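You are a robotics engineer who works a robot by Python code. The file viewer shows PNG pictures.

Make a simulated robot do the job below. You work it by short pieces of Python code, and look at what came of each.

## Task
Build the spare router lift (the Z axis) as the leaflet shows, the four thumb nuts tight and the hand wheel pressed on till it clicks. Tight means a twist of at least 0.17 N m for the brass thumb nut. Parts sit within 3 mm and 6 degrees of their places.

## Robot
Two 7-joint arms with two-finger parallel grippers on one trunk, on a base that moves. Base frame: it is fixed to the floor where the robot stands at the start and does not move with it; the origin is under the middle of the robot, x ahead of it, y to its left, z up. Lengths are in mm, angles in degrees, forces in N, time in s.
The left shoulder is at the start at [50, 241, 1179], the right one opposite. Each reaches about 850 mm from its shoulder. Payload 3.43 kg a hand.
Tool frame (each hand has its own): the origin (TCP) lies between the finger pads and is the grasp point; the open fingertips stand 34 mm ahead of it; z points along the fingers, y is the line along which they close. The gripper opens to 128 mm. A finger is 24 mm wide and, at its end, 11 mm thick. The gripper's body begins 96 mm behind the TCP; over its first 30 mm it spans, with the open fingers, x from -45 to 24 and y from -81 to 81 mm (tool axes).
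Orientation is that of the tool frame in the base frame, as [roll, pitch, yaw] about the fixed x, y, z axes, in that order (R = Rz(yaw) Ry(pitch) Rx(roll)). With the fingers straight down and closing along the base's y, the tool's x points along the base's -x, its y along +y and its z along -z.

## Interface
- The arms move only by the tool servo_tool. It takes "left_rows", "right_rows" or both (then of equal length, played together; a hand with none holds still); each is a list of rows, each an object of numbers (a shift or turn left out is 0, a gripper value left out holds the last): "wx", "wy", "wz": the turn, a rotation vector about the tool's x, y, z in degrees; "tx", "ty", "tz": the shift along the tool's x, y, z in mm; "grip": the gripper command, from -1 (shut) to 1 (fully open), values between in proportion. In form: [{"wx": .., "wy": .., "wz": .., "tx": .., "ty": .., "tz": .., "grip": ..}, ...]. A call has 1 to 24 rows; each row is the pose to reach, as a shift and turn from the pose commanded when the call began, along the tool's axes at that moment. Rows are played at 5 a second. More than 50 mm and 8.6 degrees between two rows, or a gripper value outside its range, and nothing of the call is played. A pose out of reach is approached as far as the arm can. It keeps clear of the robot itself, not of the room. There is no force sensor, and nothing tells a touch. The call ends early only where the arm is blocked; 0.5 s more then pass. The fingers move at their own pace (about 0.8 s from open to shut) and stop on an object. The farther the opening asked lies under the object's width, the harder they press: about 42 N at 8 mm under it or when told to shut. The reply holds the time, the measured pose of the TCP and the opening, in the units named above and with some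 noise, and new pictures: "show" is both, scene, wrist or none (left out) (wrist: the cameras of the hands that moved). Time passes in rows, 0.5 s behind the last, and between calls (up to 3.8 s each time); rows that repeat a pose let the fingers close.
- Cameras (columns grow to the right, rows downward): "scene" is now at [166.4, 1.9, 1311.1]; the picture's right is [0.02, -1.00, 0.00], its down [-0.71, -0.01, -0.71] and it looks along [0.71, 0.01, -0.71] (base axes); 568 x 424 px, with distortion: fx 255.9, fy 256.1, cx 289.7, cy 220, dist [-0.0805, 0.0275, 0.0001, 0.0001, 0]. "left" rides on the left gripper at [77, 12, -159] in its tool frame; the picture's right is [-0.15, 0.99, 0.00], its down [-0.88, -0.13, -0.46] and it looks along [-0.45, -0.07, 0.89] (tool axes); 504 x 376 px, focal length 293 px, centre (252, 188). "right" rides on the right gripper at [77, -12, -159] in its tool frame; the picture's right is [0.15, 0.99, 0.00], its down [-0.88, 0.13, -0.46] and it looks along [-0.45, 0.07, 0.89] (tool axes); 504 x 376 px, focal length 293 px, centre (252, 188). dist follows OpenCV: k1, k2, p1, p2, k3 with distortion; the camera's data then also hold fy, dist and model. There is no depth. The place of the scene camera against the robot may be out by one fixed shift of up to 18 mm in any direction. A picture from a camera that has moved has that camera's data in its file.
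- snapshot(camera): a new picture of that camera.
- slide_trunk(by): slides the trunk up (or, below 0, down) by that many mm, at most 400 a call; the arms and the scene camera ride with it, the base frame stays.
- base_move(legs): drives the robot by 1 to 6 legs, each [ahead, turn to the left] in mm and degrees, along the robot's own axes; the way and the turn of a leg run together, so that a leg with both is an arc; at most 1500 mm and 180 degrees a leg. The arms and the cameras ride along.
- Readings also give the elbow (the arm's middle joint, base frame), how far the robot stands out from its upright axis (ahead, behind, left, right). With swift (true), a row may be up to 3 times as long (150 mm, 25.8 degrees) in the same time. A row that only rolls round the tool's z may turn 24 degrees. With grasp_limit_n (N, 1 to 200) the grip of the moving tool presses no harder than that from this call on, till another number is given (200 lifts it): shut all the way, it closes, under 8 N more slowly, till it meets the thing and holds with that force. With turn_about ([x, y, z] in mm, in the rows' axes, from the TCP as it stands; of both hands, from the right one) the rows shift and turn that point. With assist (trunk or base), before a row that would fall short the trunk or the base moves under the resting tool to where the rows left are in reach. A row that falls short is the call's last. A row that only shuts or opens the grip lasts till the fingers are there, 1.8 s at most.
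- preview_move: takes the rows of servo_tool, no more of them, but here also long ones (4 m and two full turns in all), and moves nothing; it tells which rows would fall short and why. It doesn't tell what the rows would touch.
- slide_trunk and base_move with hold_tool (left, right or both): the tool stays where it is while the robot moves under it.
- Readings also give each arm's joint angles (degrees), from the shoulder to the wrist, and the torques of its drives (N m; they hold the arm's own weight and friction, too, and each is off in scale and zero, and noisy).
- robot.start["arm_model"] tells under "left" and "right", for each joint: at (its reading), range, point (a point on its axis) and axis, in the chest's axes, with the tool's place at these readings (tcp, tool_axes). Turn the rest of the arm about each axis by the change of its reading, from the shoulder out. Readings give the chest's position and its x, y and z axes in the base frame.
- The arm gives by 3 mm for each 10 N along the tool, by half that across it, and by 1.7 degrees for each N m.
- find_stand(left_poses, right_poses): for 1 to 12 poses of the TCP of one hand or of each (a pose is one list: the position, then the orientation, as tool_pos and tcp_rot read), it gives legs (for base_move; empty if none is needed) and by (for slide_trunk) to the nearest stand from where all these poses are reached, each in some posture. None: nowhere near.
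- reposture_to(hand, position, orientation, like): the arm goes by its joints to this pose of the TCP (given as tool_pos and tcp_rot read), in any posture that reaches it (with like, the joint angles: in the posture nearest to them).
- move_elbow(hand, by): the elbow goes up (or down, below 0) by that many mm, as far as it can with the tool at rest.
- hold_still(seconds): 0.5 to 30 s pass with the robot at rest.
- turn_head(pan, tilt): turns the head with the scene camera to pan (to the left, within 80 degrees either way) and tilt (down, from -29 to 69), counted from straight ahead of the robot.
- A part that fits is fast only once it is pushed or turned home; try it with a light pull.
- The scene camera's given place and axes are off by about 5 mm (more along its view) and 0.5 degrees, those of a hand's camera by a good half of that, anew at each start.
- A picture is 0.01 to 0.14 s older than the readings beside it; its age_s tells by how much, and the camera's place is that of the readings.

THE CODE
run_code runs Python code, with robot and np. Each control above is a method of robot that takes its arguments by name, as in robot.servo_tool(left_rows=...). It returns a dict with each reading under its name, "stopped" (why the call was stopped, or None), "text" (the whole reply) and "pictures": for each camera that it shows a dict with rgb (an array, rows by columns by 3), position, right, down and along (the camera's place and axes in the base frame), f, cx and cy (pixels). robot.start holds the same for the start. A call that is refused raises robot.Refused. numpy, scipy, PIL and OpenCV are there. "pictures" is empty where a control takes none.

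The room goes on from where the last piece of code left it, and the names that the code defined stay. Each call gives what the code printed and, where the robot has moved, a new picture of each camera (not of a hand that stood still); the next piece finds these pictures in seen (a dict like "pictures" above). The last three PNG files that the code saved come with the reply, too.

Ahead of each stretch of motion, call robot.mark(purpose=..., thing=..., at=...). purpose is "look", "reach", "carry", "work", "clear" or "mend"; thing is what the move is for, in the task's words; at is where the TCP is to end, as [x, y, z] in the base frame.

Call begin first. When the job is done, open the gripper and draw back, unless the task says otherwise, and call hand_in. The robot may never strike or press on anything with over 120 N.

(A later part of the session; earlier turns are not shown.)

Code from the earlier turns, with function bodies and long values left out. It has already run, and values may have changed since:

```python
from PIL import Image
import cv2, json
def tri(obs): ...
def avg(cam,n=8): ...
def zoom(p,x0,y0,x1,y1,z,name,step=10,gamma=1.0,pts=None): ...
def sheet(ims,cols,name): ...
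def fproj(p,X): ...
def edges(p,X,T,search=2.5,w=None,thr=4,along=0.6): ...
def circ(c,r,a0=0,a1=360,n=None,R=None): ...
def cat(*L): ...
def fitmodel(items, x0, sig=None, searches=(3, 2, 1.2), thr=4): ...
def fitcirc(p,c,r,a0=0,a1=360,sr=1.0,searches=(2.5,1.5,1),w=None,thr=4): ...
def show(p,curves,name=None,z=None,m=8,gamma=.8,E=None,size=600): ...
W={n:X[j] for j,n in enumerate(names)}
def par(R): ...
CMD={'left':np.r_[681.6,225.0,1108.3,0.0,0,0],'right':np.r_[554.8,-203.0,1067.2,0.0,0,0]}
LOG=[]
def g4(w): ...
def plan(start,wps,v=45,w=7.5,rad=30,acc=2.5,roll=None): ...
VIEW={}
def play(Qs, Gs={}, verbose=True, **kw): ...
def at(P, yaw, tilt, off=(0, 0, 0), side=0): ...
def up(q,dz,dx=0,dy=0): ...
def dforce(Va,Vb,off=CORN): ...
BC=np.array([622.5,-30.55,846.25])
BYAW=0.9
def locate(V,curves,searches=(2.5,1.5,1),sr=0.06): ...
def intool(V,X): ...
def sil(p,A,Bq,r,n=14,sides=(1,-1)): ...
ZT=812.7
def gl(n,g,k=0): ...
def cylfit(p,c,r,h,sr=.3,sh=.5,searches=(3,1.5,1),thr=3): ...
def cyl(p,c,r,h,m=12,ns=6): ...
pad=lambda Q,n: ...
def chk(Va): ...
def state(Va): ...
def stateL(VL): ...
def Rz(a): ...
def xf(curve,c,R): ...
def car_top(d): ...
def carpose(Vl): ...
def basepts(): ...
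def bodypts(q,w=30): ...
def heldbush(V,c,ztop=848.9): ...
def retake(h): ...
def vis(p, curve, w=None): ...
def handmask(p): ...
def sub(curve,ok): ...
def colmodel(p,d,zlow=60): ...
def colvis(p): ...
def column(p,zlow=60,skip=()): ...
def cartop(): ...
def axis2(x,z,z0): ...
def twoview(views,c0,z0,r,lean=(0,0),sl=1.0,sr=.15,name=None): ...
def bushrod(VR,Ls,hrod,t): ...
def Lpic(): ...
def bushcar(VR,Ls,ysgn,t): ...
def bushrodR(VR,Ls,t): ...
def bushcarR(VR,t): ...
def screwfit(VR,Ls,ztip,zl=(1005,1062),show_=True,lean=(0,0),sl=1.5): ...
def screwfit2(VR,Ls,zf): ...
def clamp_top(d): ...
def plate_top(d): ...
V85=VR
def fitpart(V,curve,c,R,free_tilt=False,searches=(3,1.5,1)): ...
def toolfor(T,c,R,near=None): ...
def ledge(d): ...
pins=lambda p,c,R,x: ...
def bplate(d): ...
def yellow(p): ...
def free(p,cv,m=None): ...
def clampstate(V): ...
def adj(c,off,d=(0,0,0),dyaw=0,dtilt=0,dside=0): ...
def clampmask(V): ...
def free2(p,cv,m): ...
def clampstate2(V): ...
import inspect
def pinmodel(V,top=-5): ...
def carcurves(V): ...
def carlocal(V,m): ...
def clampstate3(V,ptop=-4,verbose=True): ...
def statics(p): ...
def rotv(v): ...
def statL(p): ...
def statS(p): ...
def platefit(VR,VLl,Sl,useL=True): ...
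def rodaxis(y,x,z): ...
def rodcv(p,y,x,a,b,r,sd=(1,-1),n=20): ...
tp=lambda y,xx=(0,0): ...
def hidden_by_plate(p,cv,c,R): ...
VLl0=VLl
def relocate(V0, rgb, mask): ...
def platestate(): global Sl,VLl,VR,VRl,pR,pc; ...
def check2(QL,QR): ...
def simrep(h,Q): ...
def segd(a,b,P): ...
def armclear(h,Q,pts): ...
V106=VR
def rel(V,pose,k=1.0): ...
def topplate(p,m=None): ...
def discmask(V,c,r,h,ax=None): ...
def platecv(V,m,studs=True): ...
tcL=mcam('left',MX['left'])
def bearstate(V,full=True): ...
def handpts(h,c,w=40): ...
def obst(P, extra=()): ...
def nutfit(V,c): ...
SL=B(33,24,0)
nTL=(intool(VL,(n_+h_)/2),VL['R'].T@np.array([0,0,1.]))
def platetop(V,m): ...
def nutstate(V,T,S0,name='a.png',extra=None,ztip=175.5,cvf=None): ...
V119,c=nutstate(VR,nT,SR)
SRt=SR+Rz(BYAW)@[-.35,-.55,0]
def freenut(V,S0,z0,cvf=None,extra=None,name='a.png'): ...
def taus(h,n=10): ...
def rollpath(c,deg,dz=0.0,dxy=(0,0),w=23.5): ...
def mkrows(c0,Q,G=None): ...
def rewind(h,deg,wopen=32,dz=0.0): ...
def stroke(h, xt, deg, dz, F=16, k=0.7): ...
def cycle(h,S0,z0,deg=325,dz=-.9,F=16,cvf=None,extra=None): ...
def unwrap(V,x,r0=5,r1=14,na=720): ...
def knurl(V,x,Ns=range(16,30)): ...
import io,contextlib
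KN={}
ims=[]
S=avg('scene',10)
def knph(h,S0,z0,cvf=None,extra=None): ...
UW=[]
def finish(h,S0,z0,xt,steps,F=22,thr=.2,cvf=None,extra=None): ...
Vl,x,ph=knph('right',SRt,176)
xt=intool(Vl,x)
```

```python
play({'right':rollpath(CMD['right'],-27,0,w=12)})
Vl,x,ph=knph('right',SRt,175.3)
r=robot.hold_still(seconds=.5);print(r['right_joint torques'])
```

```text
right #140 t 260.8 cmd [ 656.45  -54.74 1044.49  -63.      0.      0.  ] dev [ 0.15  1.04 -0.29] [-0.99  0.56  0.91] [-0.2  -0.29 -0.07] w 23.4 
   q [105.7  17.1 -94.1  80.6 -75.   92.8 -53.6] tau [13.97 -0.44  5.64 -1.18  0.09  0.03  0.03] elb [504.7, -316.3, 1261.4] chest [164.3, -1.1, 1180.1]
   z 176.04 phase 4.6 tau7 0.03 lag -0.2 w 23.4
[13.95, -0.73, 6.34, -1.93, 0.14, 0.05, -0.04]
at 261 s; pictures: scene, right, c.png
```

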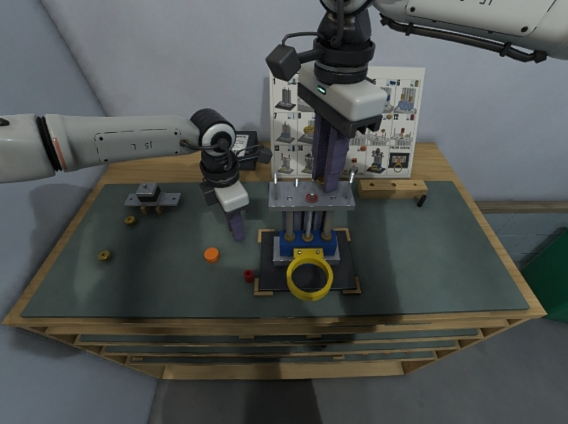

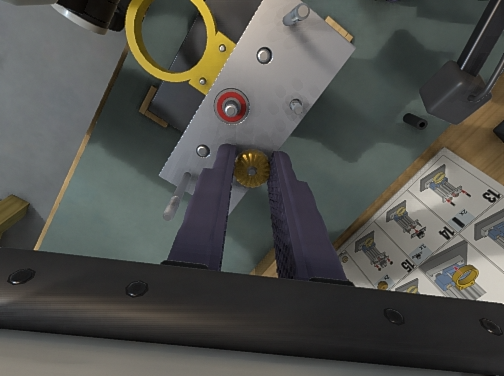

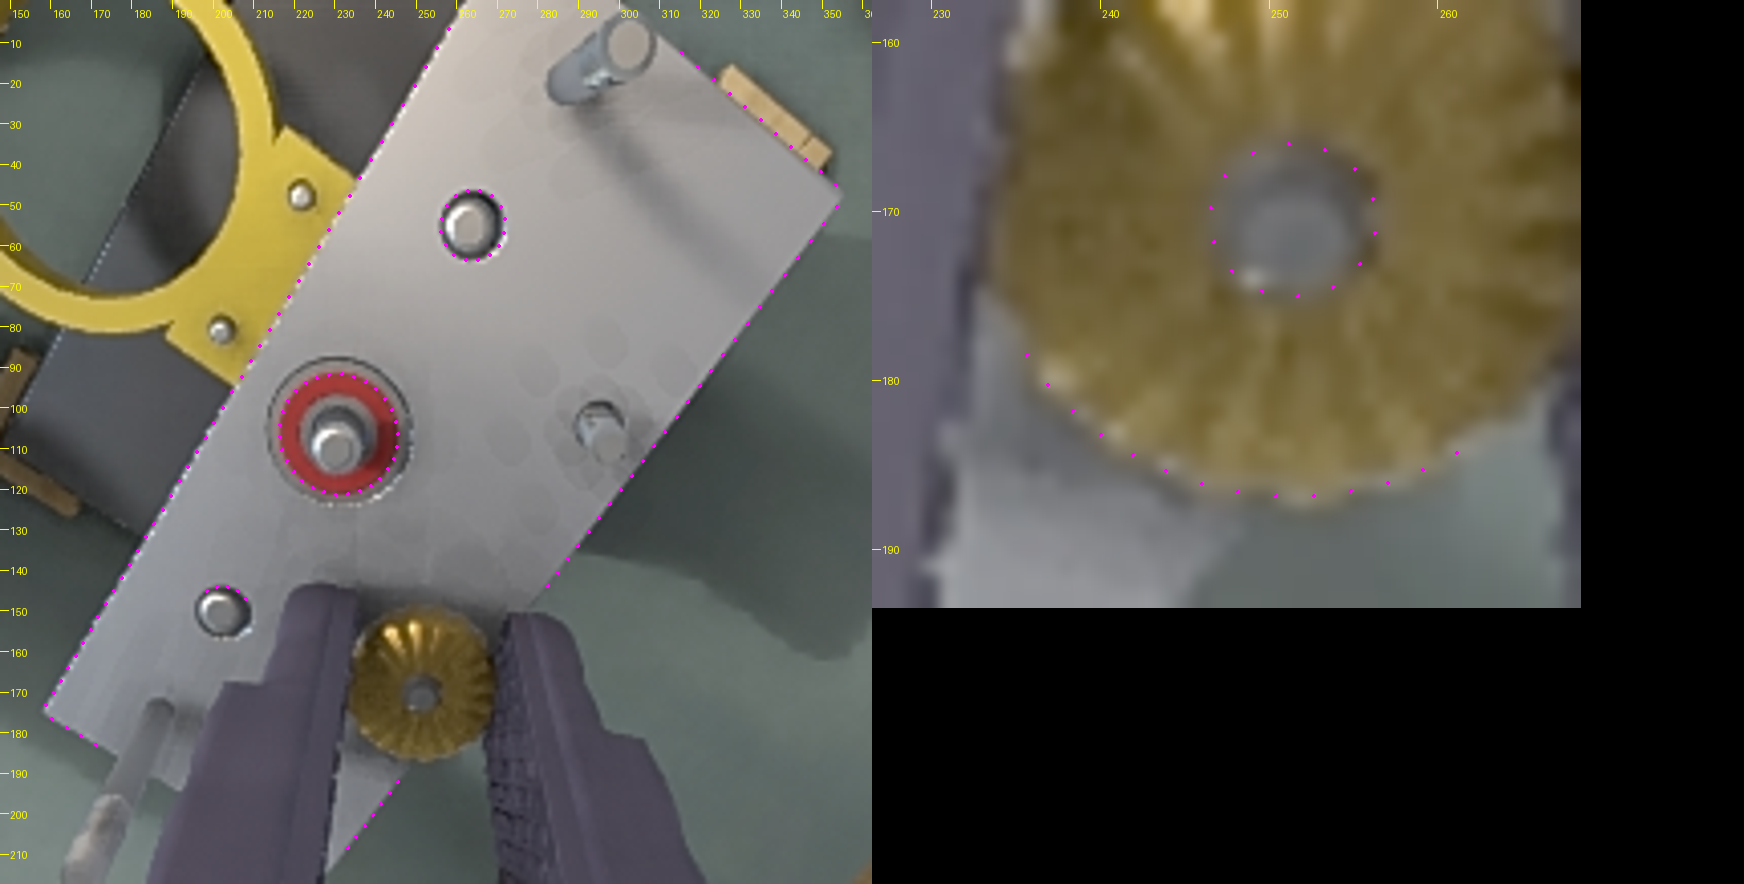

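```python
def outline(V,x):
    dv=V['position']-x;a0=np.degrees(np.arctan2(dv[1],dv[0]))
    A=a0+np.linspace(135,225,91);X,T=circ(x,11.9,A[0],A[-1],n=91)
    e,n,ok=edges(V,X,T,search=1.5,w=None,along=.2);d=((e-fproj(V,X))*n).sum(1)
    s=np.sign(((fproj(V,X)-fproj(V,x[None]))*n).sum(1));d=d*s
    a=np.radians(A);M=np.c_[np.cos(20*a),np.sin(20*a),np.ones(91),a-a.mean(),(a-a.mean())**2]
    co=np.linalg.lstsq(M[ok],d[ok],rcond=None)[0];return round(np.degrees(np.arctan2(co[1],co[0]))/20%18,1),round(np.hypot(co[0],co[1]),2)
for k in range(125,141):
    with contextlib.redirect_stdout(io.StringIO()): Vl,x=freenut(LOG[k],SRt,{125:180.5,126:180.5,127:179.2,128:179.6,129:178.3,130:178.6}.get(k,176.5),name='c.png')
    ph,am=outline(Vl,x);print(k,'yaw',LOG[k]['cmd'][3],'outline phase',ph,am,'rel tool',round((ph-LOG[k]['cmd'][3])%18,1),'w',LOG[k]['w'],'tau',LOG[k]['tau'][6])
```

```text
125 yaw 45.0 outline phase 5.0 0.07 rel tool 14.0 w 32.6 tau 0.03
126 yaw 45.0 outline phase 7.0 0.26 rel tool 16.0 w 22.5 tau -0.09
127 yaw -280.0 outline phase 6.8 0.3 rel tool 16.8 w 21.8 tau 0.02
128 yaw 45.0 outline phase 1.7 0.1 rel tool 10.7 w 32.4 tau -0.07
129 yaw -280.0 outline phase 10.7 0.35 rel tool 2.7 w 22.2 tau 0.04
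130 yaw 45.0 outline phase 4.2 0.1 rel tool 13.2 w 32.2 tau 0.03
131 yaw -280.0 outline phase 15.7 0.25 rel tool 7.7 w 22.0 tau 0.0
132 yaw 45.0 outline phase 10.6 0.05 rel tool 1.6 w 32.2 tau -0.05
133 yaw -280.0 outline phase 3.3 0.31 rel tool 13.3 w 22.6 tau 0.08
134 yaw 45.0 outline phase 16.8 0.14 rel tool 7.8 w 32.2 tau 0.04
135 yaw -65.0 outline phase 15.1 0.14 rel tool 8.1 w 23.0 tau 0.07
136 yaw -175.0 outline phase 7.1 0.11 rel tool 2.1 w 23.1 tau 0.19
137 yaw -280.0 outline phase 0.1 0.23 rel tool 10.1 w 23.8 tau -0.05
138 yaw 45.0 outline phase 14.2 0.03 rel tool 5.2 w 31.4 tau -0.03
139 yaw -36.0 outline phase 7.6 0.25 rel tool 7.6 w 22.4 tau 0.34
140 yaw -63.0 outline phase 4.8 0.23 rel tool 13.8 w 23.4 tau 0.03
at 261 s; pictures: c.png
```

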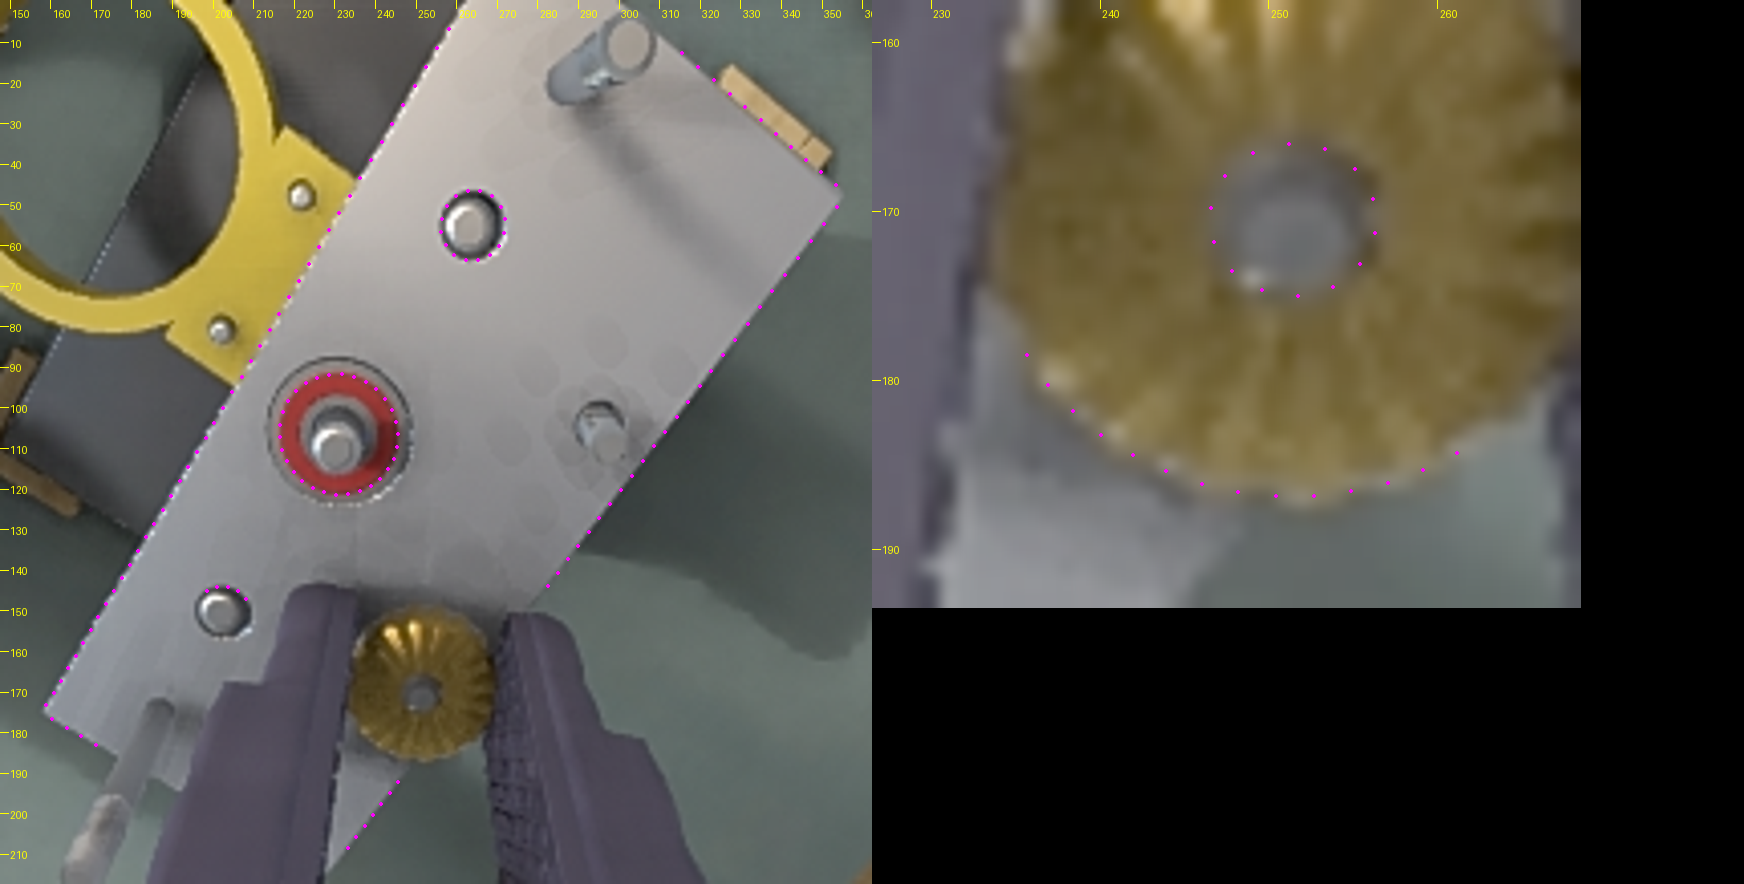

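```python
c=CMD['right'];play({'right':np.array([c+[0,0,0,-1.5,0,0],c+[0,0,0,-3,0,0]])})
Vl,x,ph=knph('right',SRt,175.5);print(outline(Vl,x))
```

```text
right #141 t 262.0 cmd [ 656.45  -54.74 1044.49  -66.      0.      0.  ] dev [-0.15  1.44 -0.29] [-0.69  1.78  0.44] [ 0.26 -0.3   0.08] w 23.0 
   q [105.8  17.1 -94.3  80.9 -75.   92.6 -50.8] tau [13.64  0.02  5.87 -0.63  0.39  0.29 -0.02] elb [504.3, -314.1, 1262.4] chest [164.5, -1.0, 1180.1]
   z 175.86 phase 5.0 tau7 -0.02 lag 0.26 w 23.0
(np.float64(7.0), np.float64(0.29))
at 262 s; pictures: scene, c.png
```

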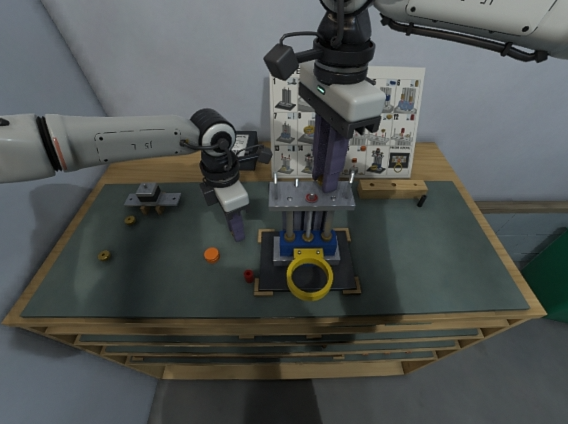

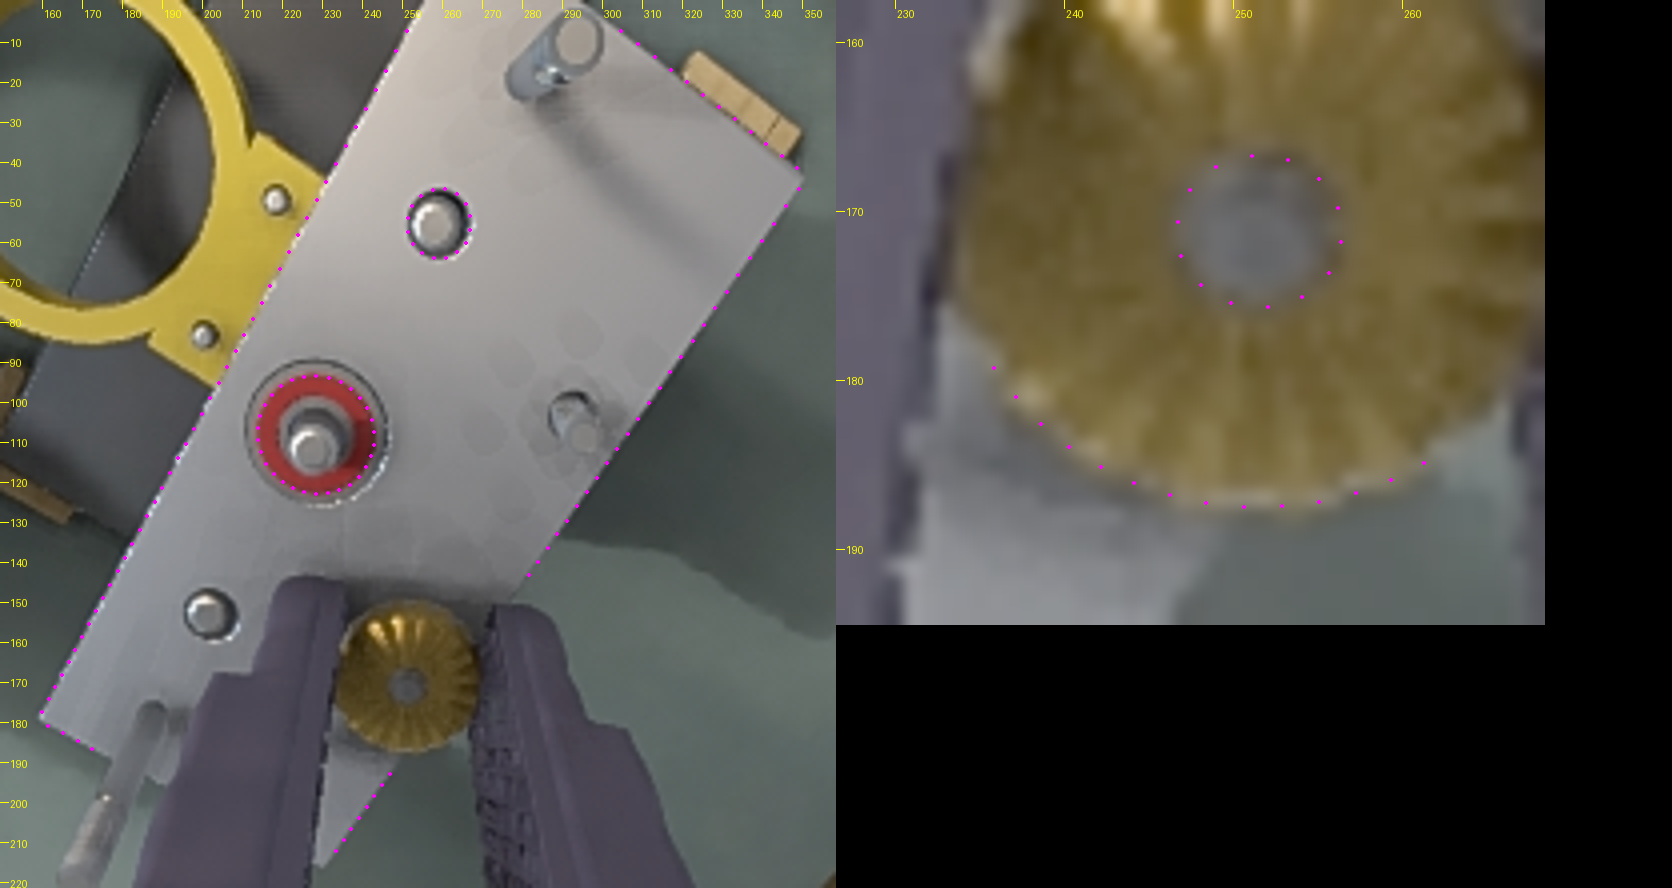

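```python
for k in range(4):
    c=CMD['right'];play({'right':np.array([c+[0,0,0,-4,0,0],c+[0,0,0,-8,0,0]])},verbose=False)
    Vl,x,ph=knph('right',SRt,175.5);print(CMD['right'][3],outline(Vl,x))
    if VIEW['right']['tau'][6]>.24: break
```

```text
z 175.84 phase 4.4 tau7 -0.09 lag -0.08 w 22.3
-74.0 (np.float64(5.2), np.float64(0.06))
   z 175.76 phase 4.8 tau7 0.27 lag 0.73 w 22.6
-82.0 (np.float64(17.4), np.float64(0.05))
at 264 s; pictures: scene, right, c.png
```

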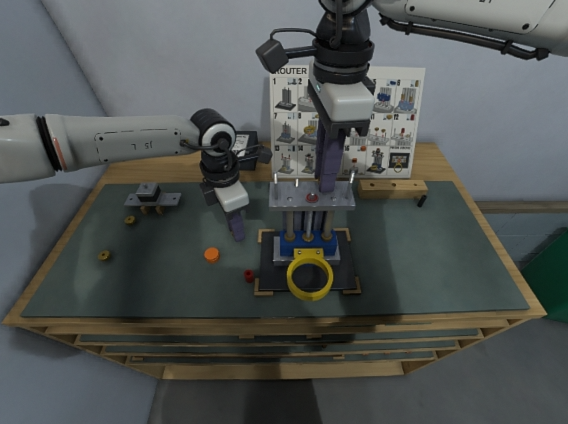

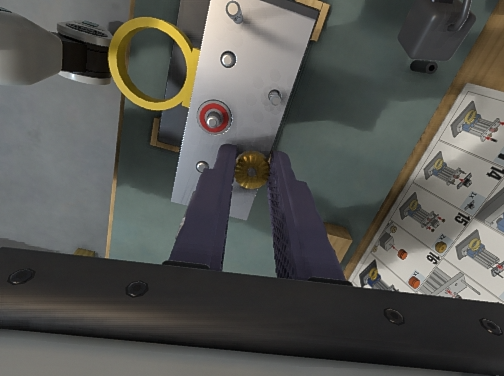

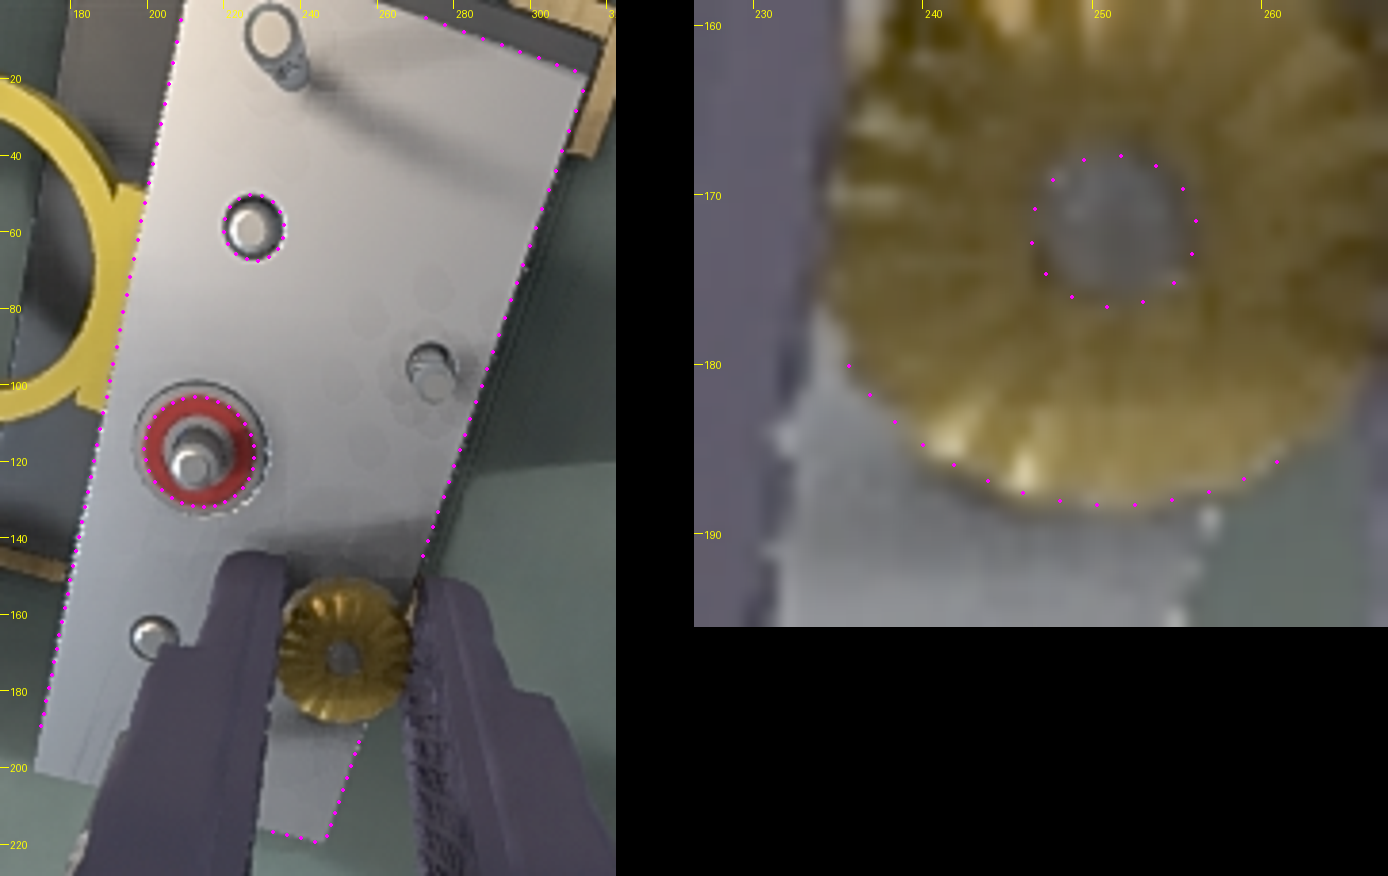

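```python
V87=LOG[87];print(fproj(V87,np.array([[790,-357,ZT],[790,-357,ZT+35]])),fproj(V85,np.array([[790,-357,ZT],[790,-357,ZT+35]])),fproj(LOG[77],np.array([[790,-357,ZT],[790,-357,ZT+35]])))
print(fproj(V106,np.array([[834,55,ZT],[834,55,ZT+35]])))
ims=[]
for V,c in ((V87,(790,-357)),(LOG[85],(790,-357)),(LOG[77],(790,-357)),(V106,(834,55)),(V119,(834,55)),(VLl0,(834,55))):
    try: ims.append(show(V,[circ([*c,ZT],6,n=10),circ([*c,ZT+35],6,n=10)],size=520,m=14,gamma=.5))
    except Exception as e: print(e)
sheet(ims,3,'a.png');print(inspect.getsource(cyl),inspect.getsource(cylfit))
```

```text
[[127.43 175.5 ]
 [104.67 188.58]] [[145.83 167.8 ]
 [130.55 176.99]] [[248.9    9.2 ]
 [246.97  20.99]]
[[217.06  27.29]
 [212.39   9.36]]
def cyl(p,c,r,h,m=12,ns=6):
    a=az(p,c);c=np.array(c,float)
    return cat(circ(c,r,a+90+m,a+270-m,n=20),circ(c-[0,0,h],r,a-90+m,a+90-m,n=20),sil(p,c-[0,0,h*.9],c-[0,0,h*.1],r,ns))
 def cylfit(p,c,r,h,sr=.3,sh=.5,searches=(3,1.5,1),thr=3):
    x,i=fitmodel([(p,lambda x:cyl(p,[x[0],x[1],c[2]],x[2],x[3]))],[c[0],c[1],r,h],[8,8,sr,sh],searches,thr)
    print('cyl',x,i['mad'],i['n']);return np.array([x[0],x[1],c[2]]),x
at 264 s; pictures: a.png
```

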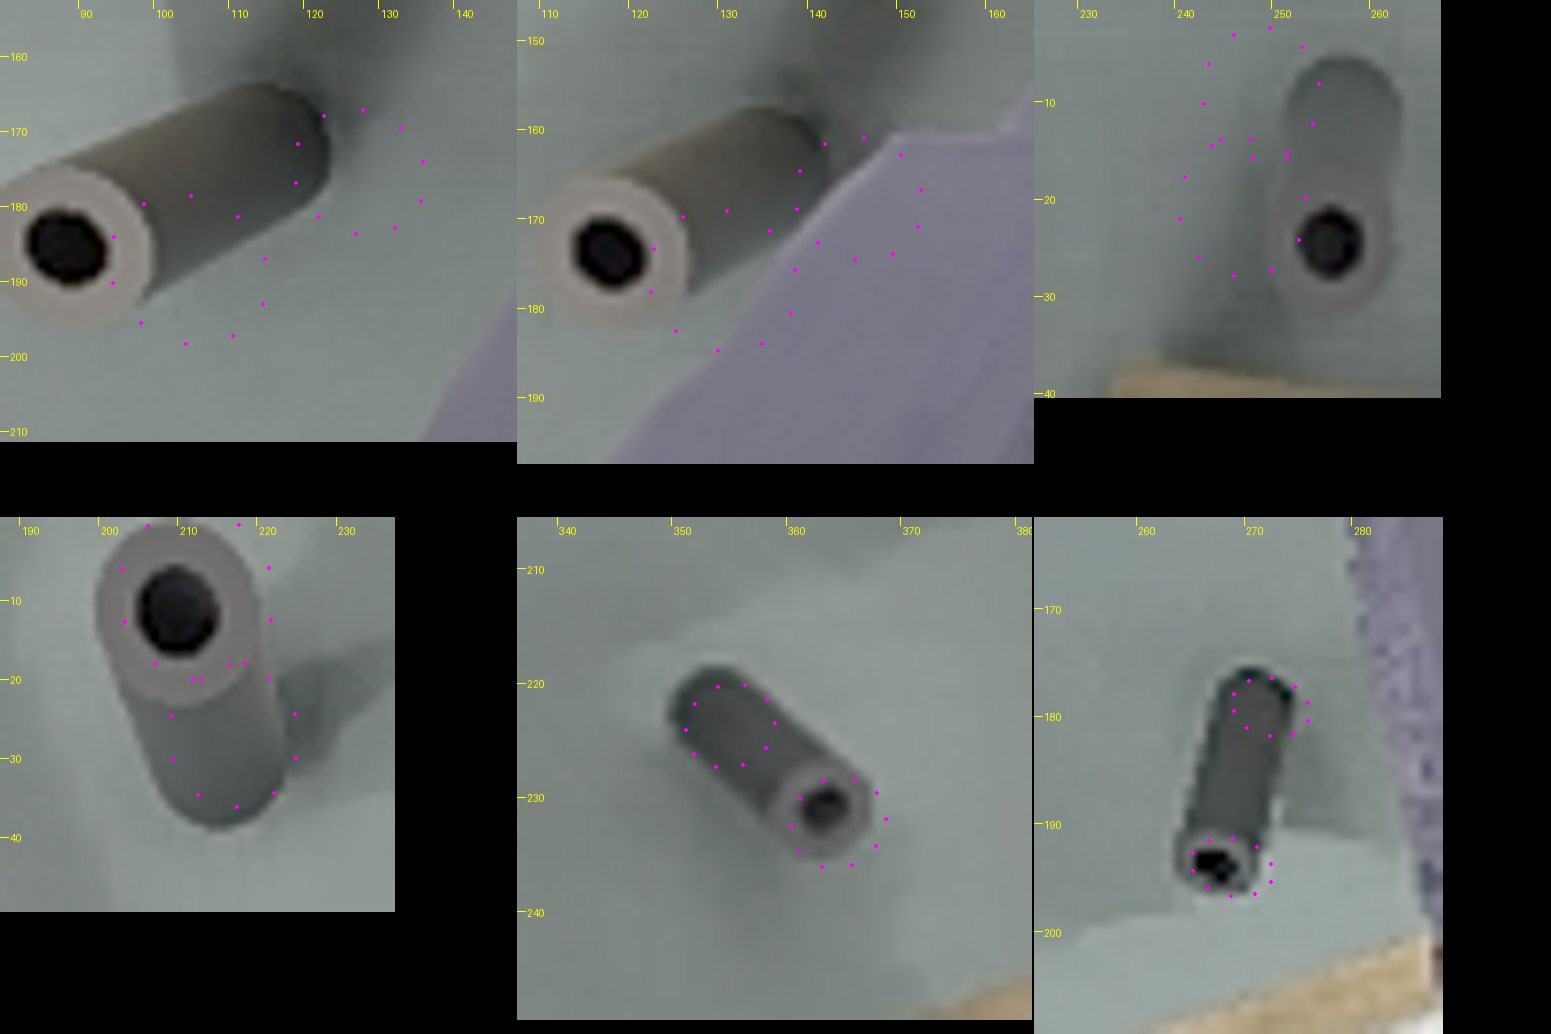

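```python
s2,e=tri([(V87,88.3,185.3),(LOG[85],117.9,173.8),(LOG[77],256.2,24.5)]);print(s2,e)
s1,e=tri([(V106,210,11.3),(V119,363.2,230.9),(VLl0,267.3,193.8)]);print(s1,e)
for V,c in ((V87,s2),(LOG[85],s2),(V106,s1),(V119,s1)): cylfit(V,c,6,c[2]-ZT,sh=2)
W['sp1']=s1;W['sp2']=s2
c0=CMD['right']
hR=at(np.r_[s2[:2],s2[2]+16],-180,-19,(0,0,34))
QR=plan(c0,[up(c0,75,8,0),np.r_[740,-260,1090,-140,-15,0],up(hR,70),hR],rad=[30,80,40],w=8)
nTL=(nTL[0]+1.3*(nTL[0]-tcL['position'])/np.linalg.norm(nTL[0]-tcL['position']),nTL[1]);print(nTL)
SLt=SL.copy()
hovL=at(SLt+[0,0,175.5+14+6],120,0,nTL[0]);cl=CMD['left']
QL=plan(cl,[up(cl,215,0,0),up(hovL,55,8,25),hovL],rad=[60,30])
QL=np.vstack([np.tile(cl,(5,1)),QL])
print(len(QL),len(QR),check2(QL,QR));simrep('left',QL);simrep('right',QR)
NUTR=[((21,-36,162),(45,-12,176))]
print([round(obst(handpts('left',q,24),NUTR)) for q in QL],[round(obst(handpts('right',q,32))) for q in QR])
n=max(len(QL),len(QR));print([round(np.linalg.norm(handpts('left',a)[:,None]-handpts('right',b)[None],axis=2).min()) for a,b in zip(pad(QL,n),pad(QR,n))])
```

```text
[ 791.13 -348.23  848.87] [array([-0.1, -0.3]), array([-0.1,  0.2]), array([-0.1, -0.1])]
[831.73  53.84 848.35] [array([-0.5,  1. ]), array([0.3, 0.4]), array([ 0.1, -0.2])]
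cyl [ 790.75 -348.18    6.27   36.51] 0.13 46
cyl [ 790.79 -347.65    6.16   38.44] 0.16 37
cyl [832.11  54.11   6.4   35.86] 0.05 42
cyl [831.47  53.7    6.21  36.39] 0.09 52
(array([-0.16,  0.06, 25.47]), array([-0., -0., -1.]))
every row is in reach
16 18 True
left q end [110.   6. -96.  71. -70.  93.   4.] qmin [  90.    6. -107.   68.  -86.   73.   -8.] qmax [113.  25. -94.  80. -69.  98.   4.] err 0.0 elbow end [ 507.  254. 1280.] max|y| 357.0
right q end [  94.   49. -107.   76.  -94.   60.   30.] qmin [  94.   16. -107.   72.  -94.   60.  -37.] qmax [112.  50. -92.  80. -70.  99.  30.] err 0.0 elbow end [ 433. -462. 1186.] max|y| 465.0
[29, 29, 29, 29, 29, 31, 30, 34, 41, 62, 58, 44, 26, 19, 26, 18] [11, 15, 25, 31, 41, 60, 81, 99, 120, 141, 158, 172, 171, 174, 173, 172, 170, 170]
[63, 67, 86, 112, 137, 153, 170, 191, 200, 212, 217, 205, 191, 181, 190, 212, 228, 234]
at 264 s; pictures: scene
```

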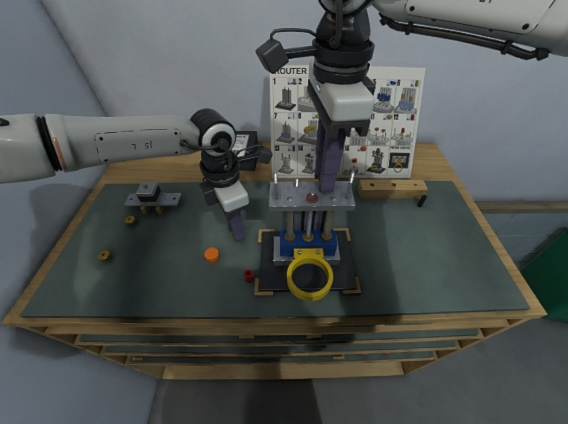

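```python
robot.mark(purpose='clear',thing='thumb nut',at=list(up(c0,75)[:3]))
robot.servo_tool(right_rows=[{'grip':g4(32)}],grasp_limit_n=200)
robot.mark(purpose='carry',thing='thumb nut',at=list(hovL[:3]))
play({'left':QL,'right':QR},{'right':gl(len(QR),g4(24),8)})
VL=VIEW['left'];VR=VIEW['right']
NRm=lambda V:discmask(V,SRt+[0,0,176],12.5,14)
V145,c=nutstate(VL,nTL,SLt,extra=NRm(VL))
s2m,x=cylfit(VR,np.array([791,-348.2,ZT+36]),6.2,36,sh=.3);print(fitcirc(VR,s2m,3.2,sr=.3)[:2])
show(VR,[circ(s2m,6.2,n=12)],'b.png',size=600,m=25,gamma=.5)
```

```text
left #144 t 268.7 cmd [ 655.25   -6.14 1067.22  120.      0.      0.  ] dev [-3.85 -1.16  1.58] [-1.62 -1.23  1.44] [-0.05 -0.05  0.06] w 23.5 
   q [109.    6.6 -95.1  71.7 -71.2  93.3   4.9] tau [14.05  1.3   8.87 -1.84 -0.08  0.03 -0.08] elb [511.5, 254.9, 1279.8] chest [165.0, -0.1, 1182.1]
right #145 t 268.7 cmd [ 780.06 -348.23  897.01 -180.    -19.      0.  ] dev [ 0.04  1.73 -0.01] [-1.35  0.09  0.85] [ 0.32  0.28 -0.15] w 24.4 
   q [  93.2   48.4 -106.8   75.9  -93.6   59.8   29.6] tau [13.12 -1.17  6.14 -0.03 -0.26 -0.41 -0.07] elb [434.4, -460.9, 1188.1] chest [165.0, -0.1, 1182.1]
locate [-0.34  0.47  1.07  0.01  0.01  0.05] mad 0.07 n 112 sd [0.27 0.26 0.17]
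nut top - stud (B axes) [ -3.19  -0.69 198.09] disc fit in tool [ 0.47  0.18 25.47] 12.654439348427465
cyl [ 791.11 -347.25    6.51   36.  ] 0.09 48
(array([ 790.93, -347.32,  848.7 ]), np.float64(3.203426558880291))
at 269 s; pictures: scene, right, left, a.png, b.png
```

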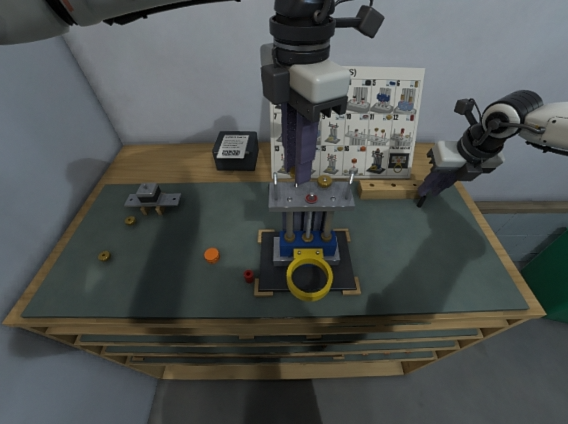

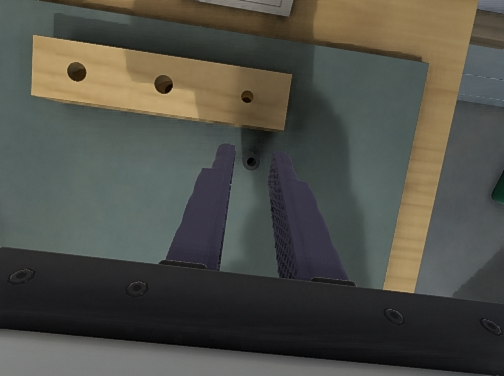

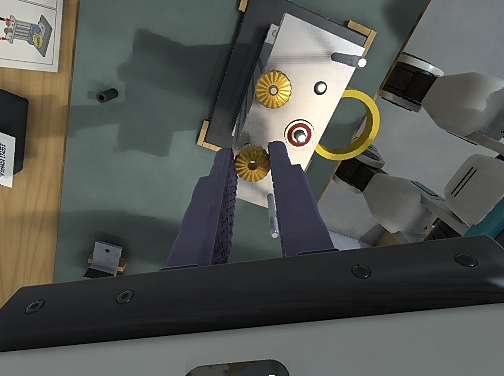

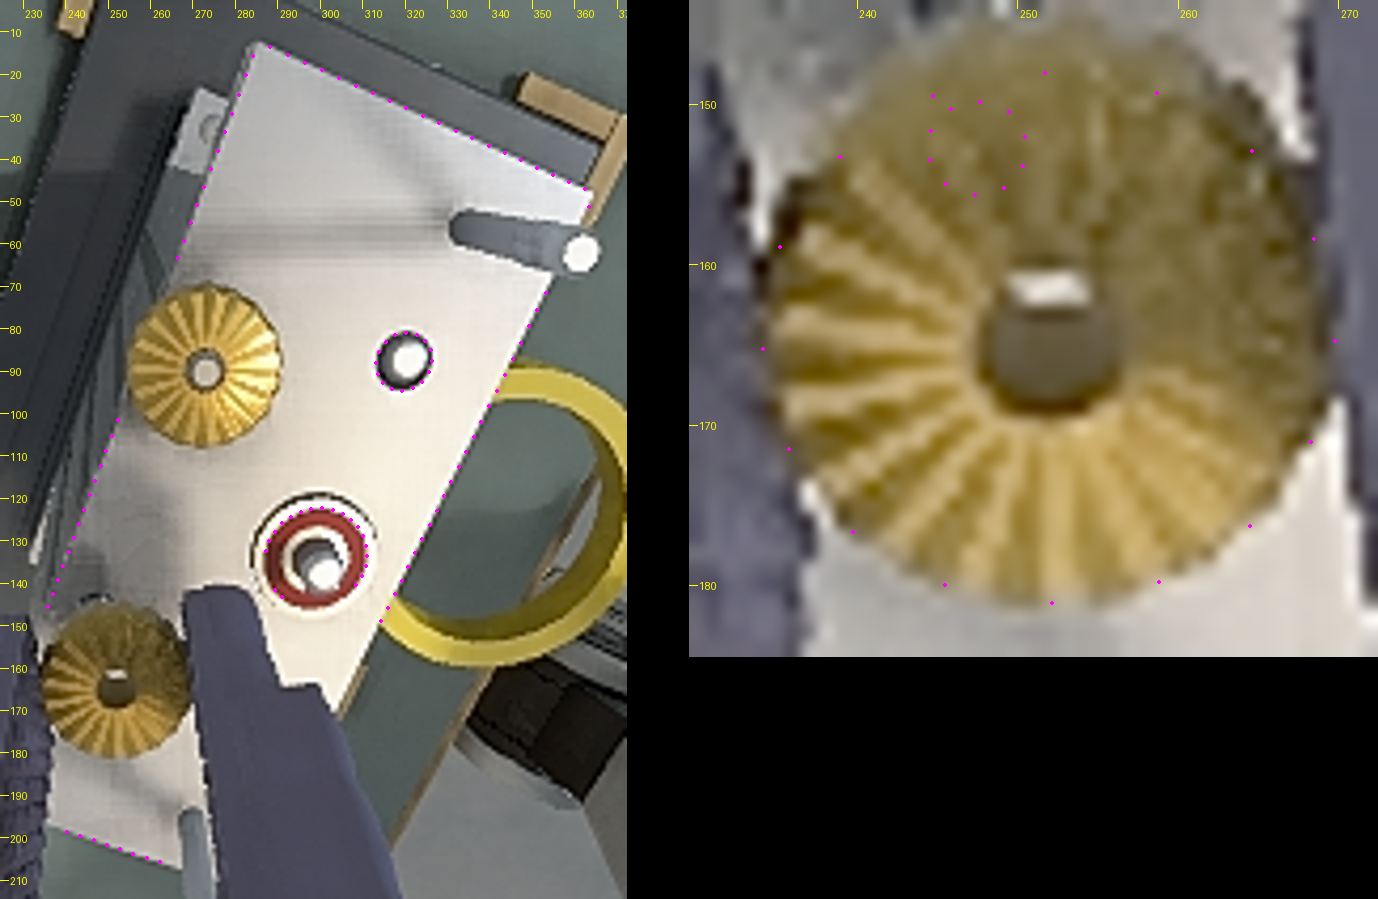

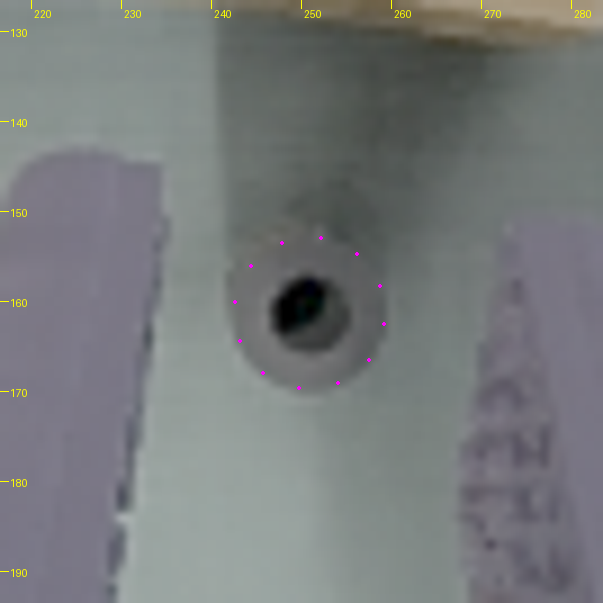

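```python
P=[]
for k in (119,121,123,139,140,141):
    with contextlib.redirect_stdout(io.StringIO()):
        V=LOG[k];m=discmask(V,SRt+[0,0,178 if k>130 else 190],13,14);Vl=locate(V,[platetop(V,m)],(3,1.5,1),sr=.07)
    x,i=fitmodel([(Vl,lambda x:cat(circ([x[0],x[1],BC[2]+176.2],2.35,n=16),sil(Vl,[x[0],x[1],BC[2]+165],[x[0],x[1],BC[2]+174],3,6)))],SL[:2],[1,1],(1.5,1,.8),thr=2);P.append(x);print(k,(np.r_[x,0]-SL*[1,1,0])@Rz(BYAW),i['mad'])
SLt=np.r_[np.median(P,0),BC[2]];print((SLt-SL)@Rz(BYAW))
d=SLt+[0,0,191.8]-c
QL=plan(CMD['left'],[up(CMD['left'],d[2],.92*d[0],.92*d[1])],v=4)
gR=rel(VR,at(np.r_[791.0,-347.3,ZT+36-16],-180,-19,(0,0,34)));gR[1]+=.3
QR=plan(CMD['right'],[gR],v=12)
play({'left':QL,'right':QR})
V147,c=nutstate(VIEW['left'],nTL,SLt,extra=NRm(VIEW['left']))
VR=VIEW['right'];s_,r_,_=fitcirc(VR,np.array([791,-347.3,ZT+36]),6.5,sr=.3);print(intool(VR,s_),r_)
```

```text
119 [0.11 0.46 0.  ] 0.25
121 [0.33 0.43 0.  ] 0.27
123 [0.27 0.4  0.  ] 0.27
139 [ 0.98 -0.2   0.  ] 0.19
140 [-0.31 -0.1   0.  ] 0.42
141 [-0.35 -0.48  0.  ] 0.42
[0.19 0.15 0.  ]
left #146 t 270.2 cmd [ 658.35   -5.33 1060.93  120.      0.      0.  ] dev [-1.75 -1.37  1.27] [-1.13  0.31  0.46] [-0.    0.09  0.08] w 23.5 
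   q [108.2   6.5 -95.5  71.  -71.7  92.8   4.2] tau [13.49  1.82  7.54 -2.04 -0.48  0.02 -0.06] elb [511.9, 254.8, 1277.1] chest [164.7, -0.1, 1182.2]
right #147 t 270.2 cmd [ 780.59 -347.91  864.43 -180.    -19.      0.  ] dev [-1.69 -0.69  0.27] [-1.2  -0.59  0.09] [ 0.31  0.24 -0.2 ] w 24.4 
   q [  89.6   47.5 -107.3   74.4  -94.9   56.3   29.8] tau [13.66 -1.27  6.06 -0.08 -0.31 -0.43  0.04] elb [439.9, -456.2, 1175.4] chest [164.7, -0.1, 1182.2]
locate [-0.77  0.06  1.41 -0.05  0.02 -0.02] mad 0.11 n 118 sd [0.26 0.26 0.17]
nut top - stud (B axes) [  0.59   0.06 191.44] disc fit in tool [ 0.56  0.04 25.47] 12.756795224525597
[ 6.48 -0.45 19.01] 6.400018830082545
at 270 s; pictures: scene, right, left, a.png
```

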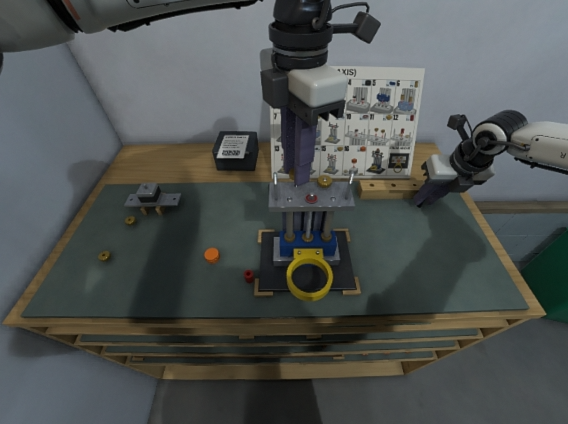

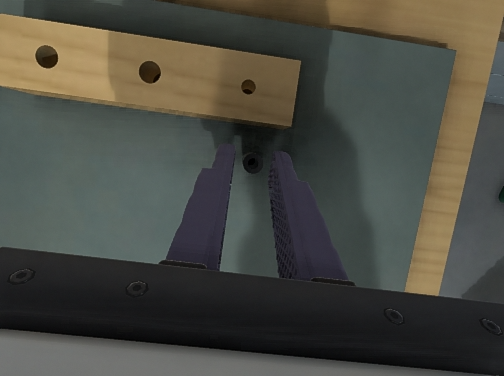

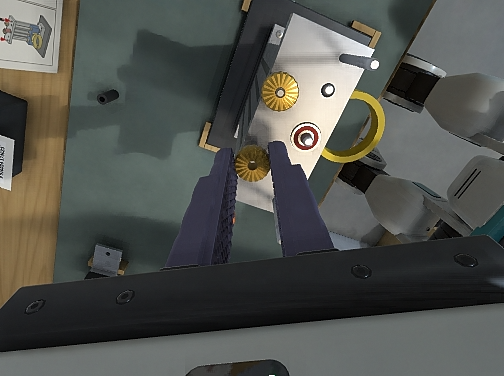

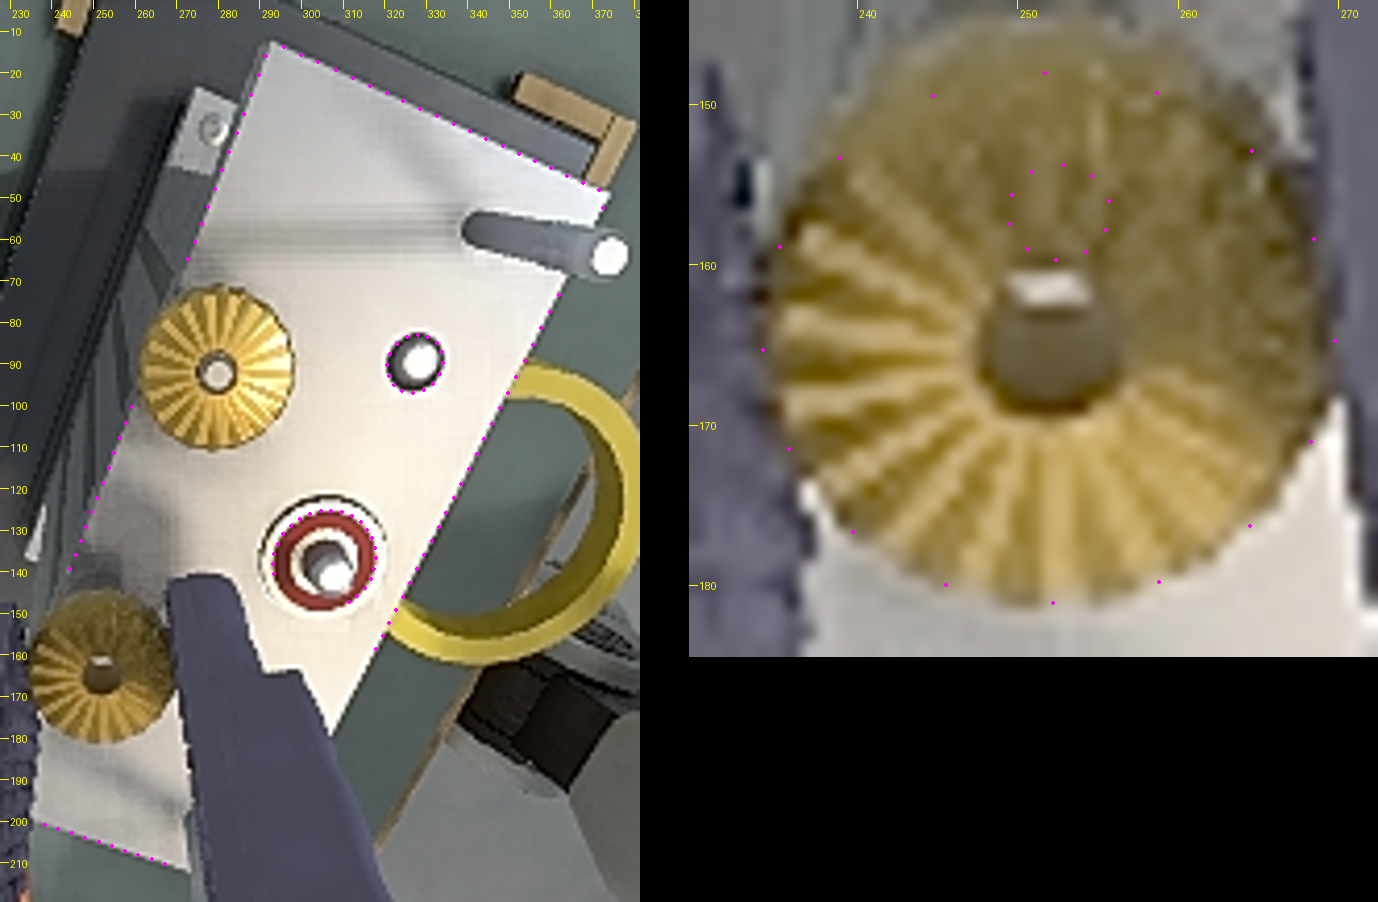

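```python
VfreeL=VIEW['left'];c_=CMD['left']
QL=plan(c_,[up(c_,-1.2,-.45,0),up(c_,-6,-.45,0)],v=2.5,rad=1)
play({'left':QL,'right':CMD['right'][None]},{'right':[-1]},grasp_limit_n=22)
V149,c=nutstate(VIEW['left'],nTL,SLt,extra=NRm(VIEW['left']));print(dforce(VfreeL,VIEW['left'],nTL[0]))
```

```text
left #148 t 272.2 cmd [ 657.9    -5.33 1054.93  120.      0.      0.  ] dev [-1.3   0.23  2.07] [0.07 1.28 1.09] [-0.04 -0.09  0.01] w 23.5 
   q [107.8   6.9 -95.7  72.  -72.   92.1   4.6] tau [13.82  2.58  6.96 -1.77 -0.48  0.71 -0.01] elb [510.5, 259.3, 1275.5] chest [164.9, -0.4, 1182.1]
right #149 t 272.2 cmd [ 780.59 -347.91  864.43 -180.    -19.      0.  ] dev [-1.29 -0.79  0.37] [-0.75 -0.75  0.26] [ 0.18  0.14 -0.26] w 12.0 
   q [  89.6   47.5 -107.2   74.4  -94.9   56.3   30. ] tau [13.29 -1.14  6.07 -0.48 -0.3  -0.47  0.  ] elb [439.9, -456.2, 1175.4] chest [164.9, -0.4, 1182.1]
locate [-1.91 -1.17  1.31 -0.04  0.03  0.02] mad 0.11 n 119 sd [0.25 0.25 0.16]
nut top - stud (B axes) [ -0.17   0.09 186.06] disc fit in tool [ 0.09 -0.01 25.47] 12.472924947557791
(array([ 1.14, -2.42, -0.55]), array([0.57]))
at 272 s; pictures: scene, right, left, a.png
```

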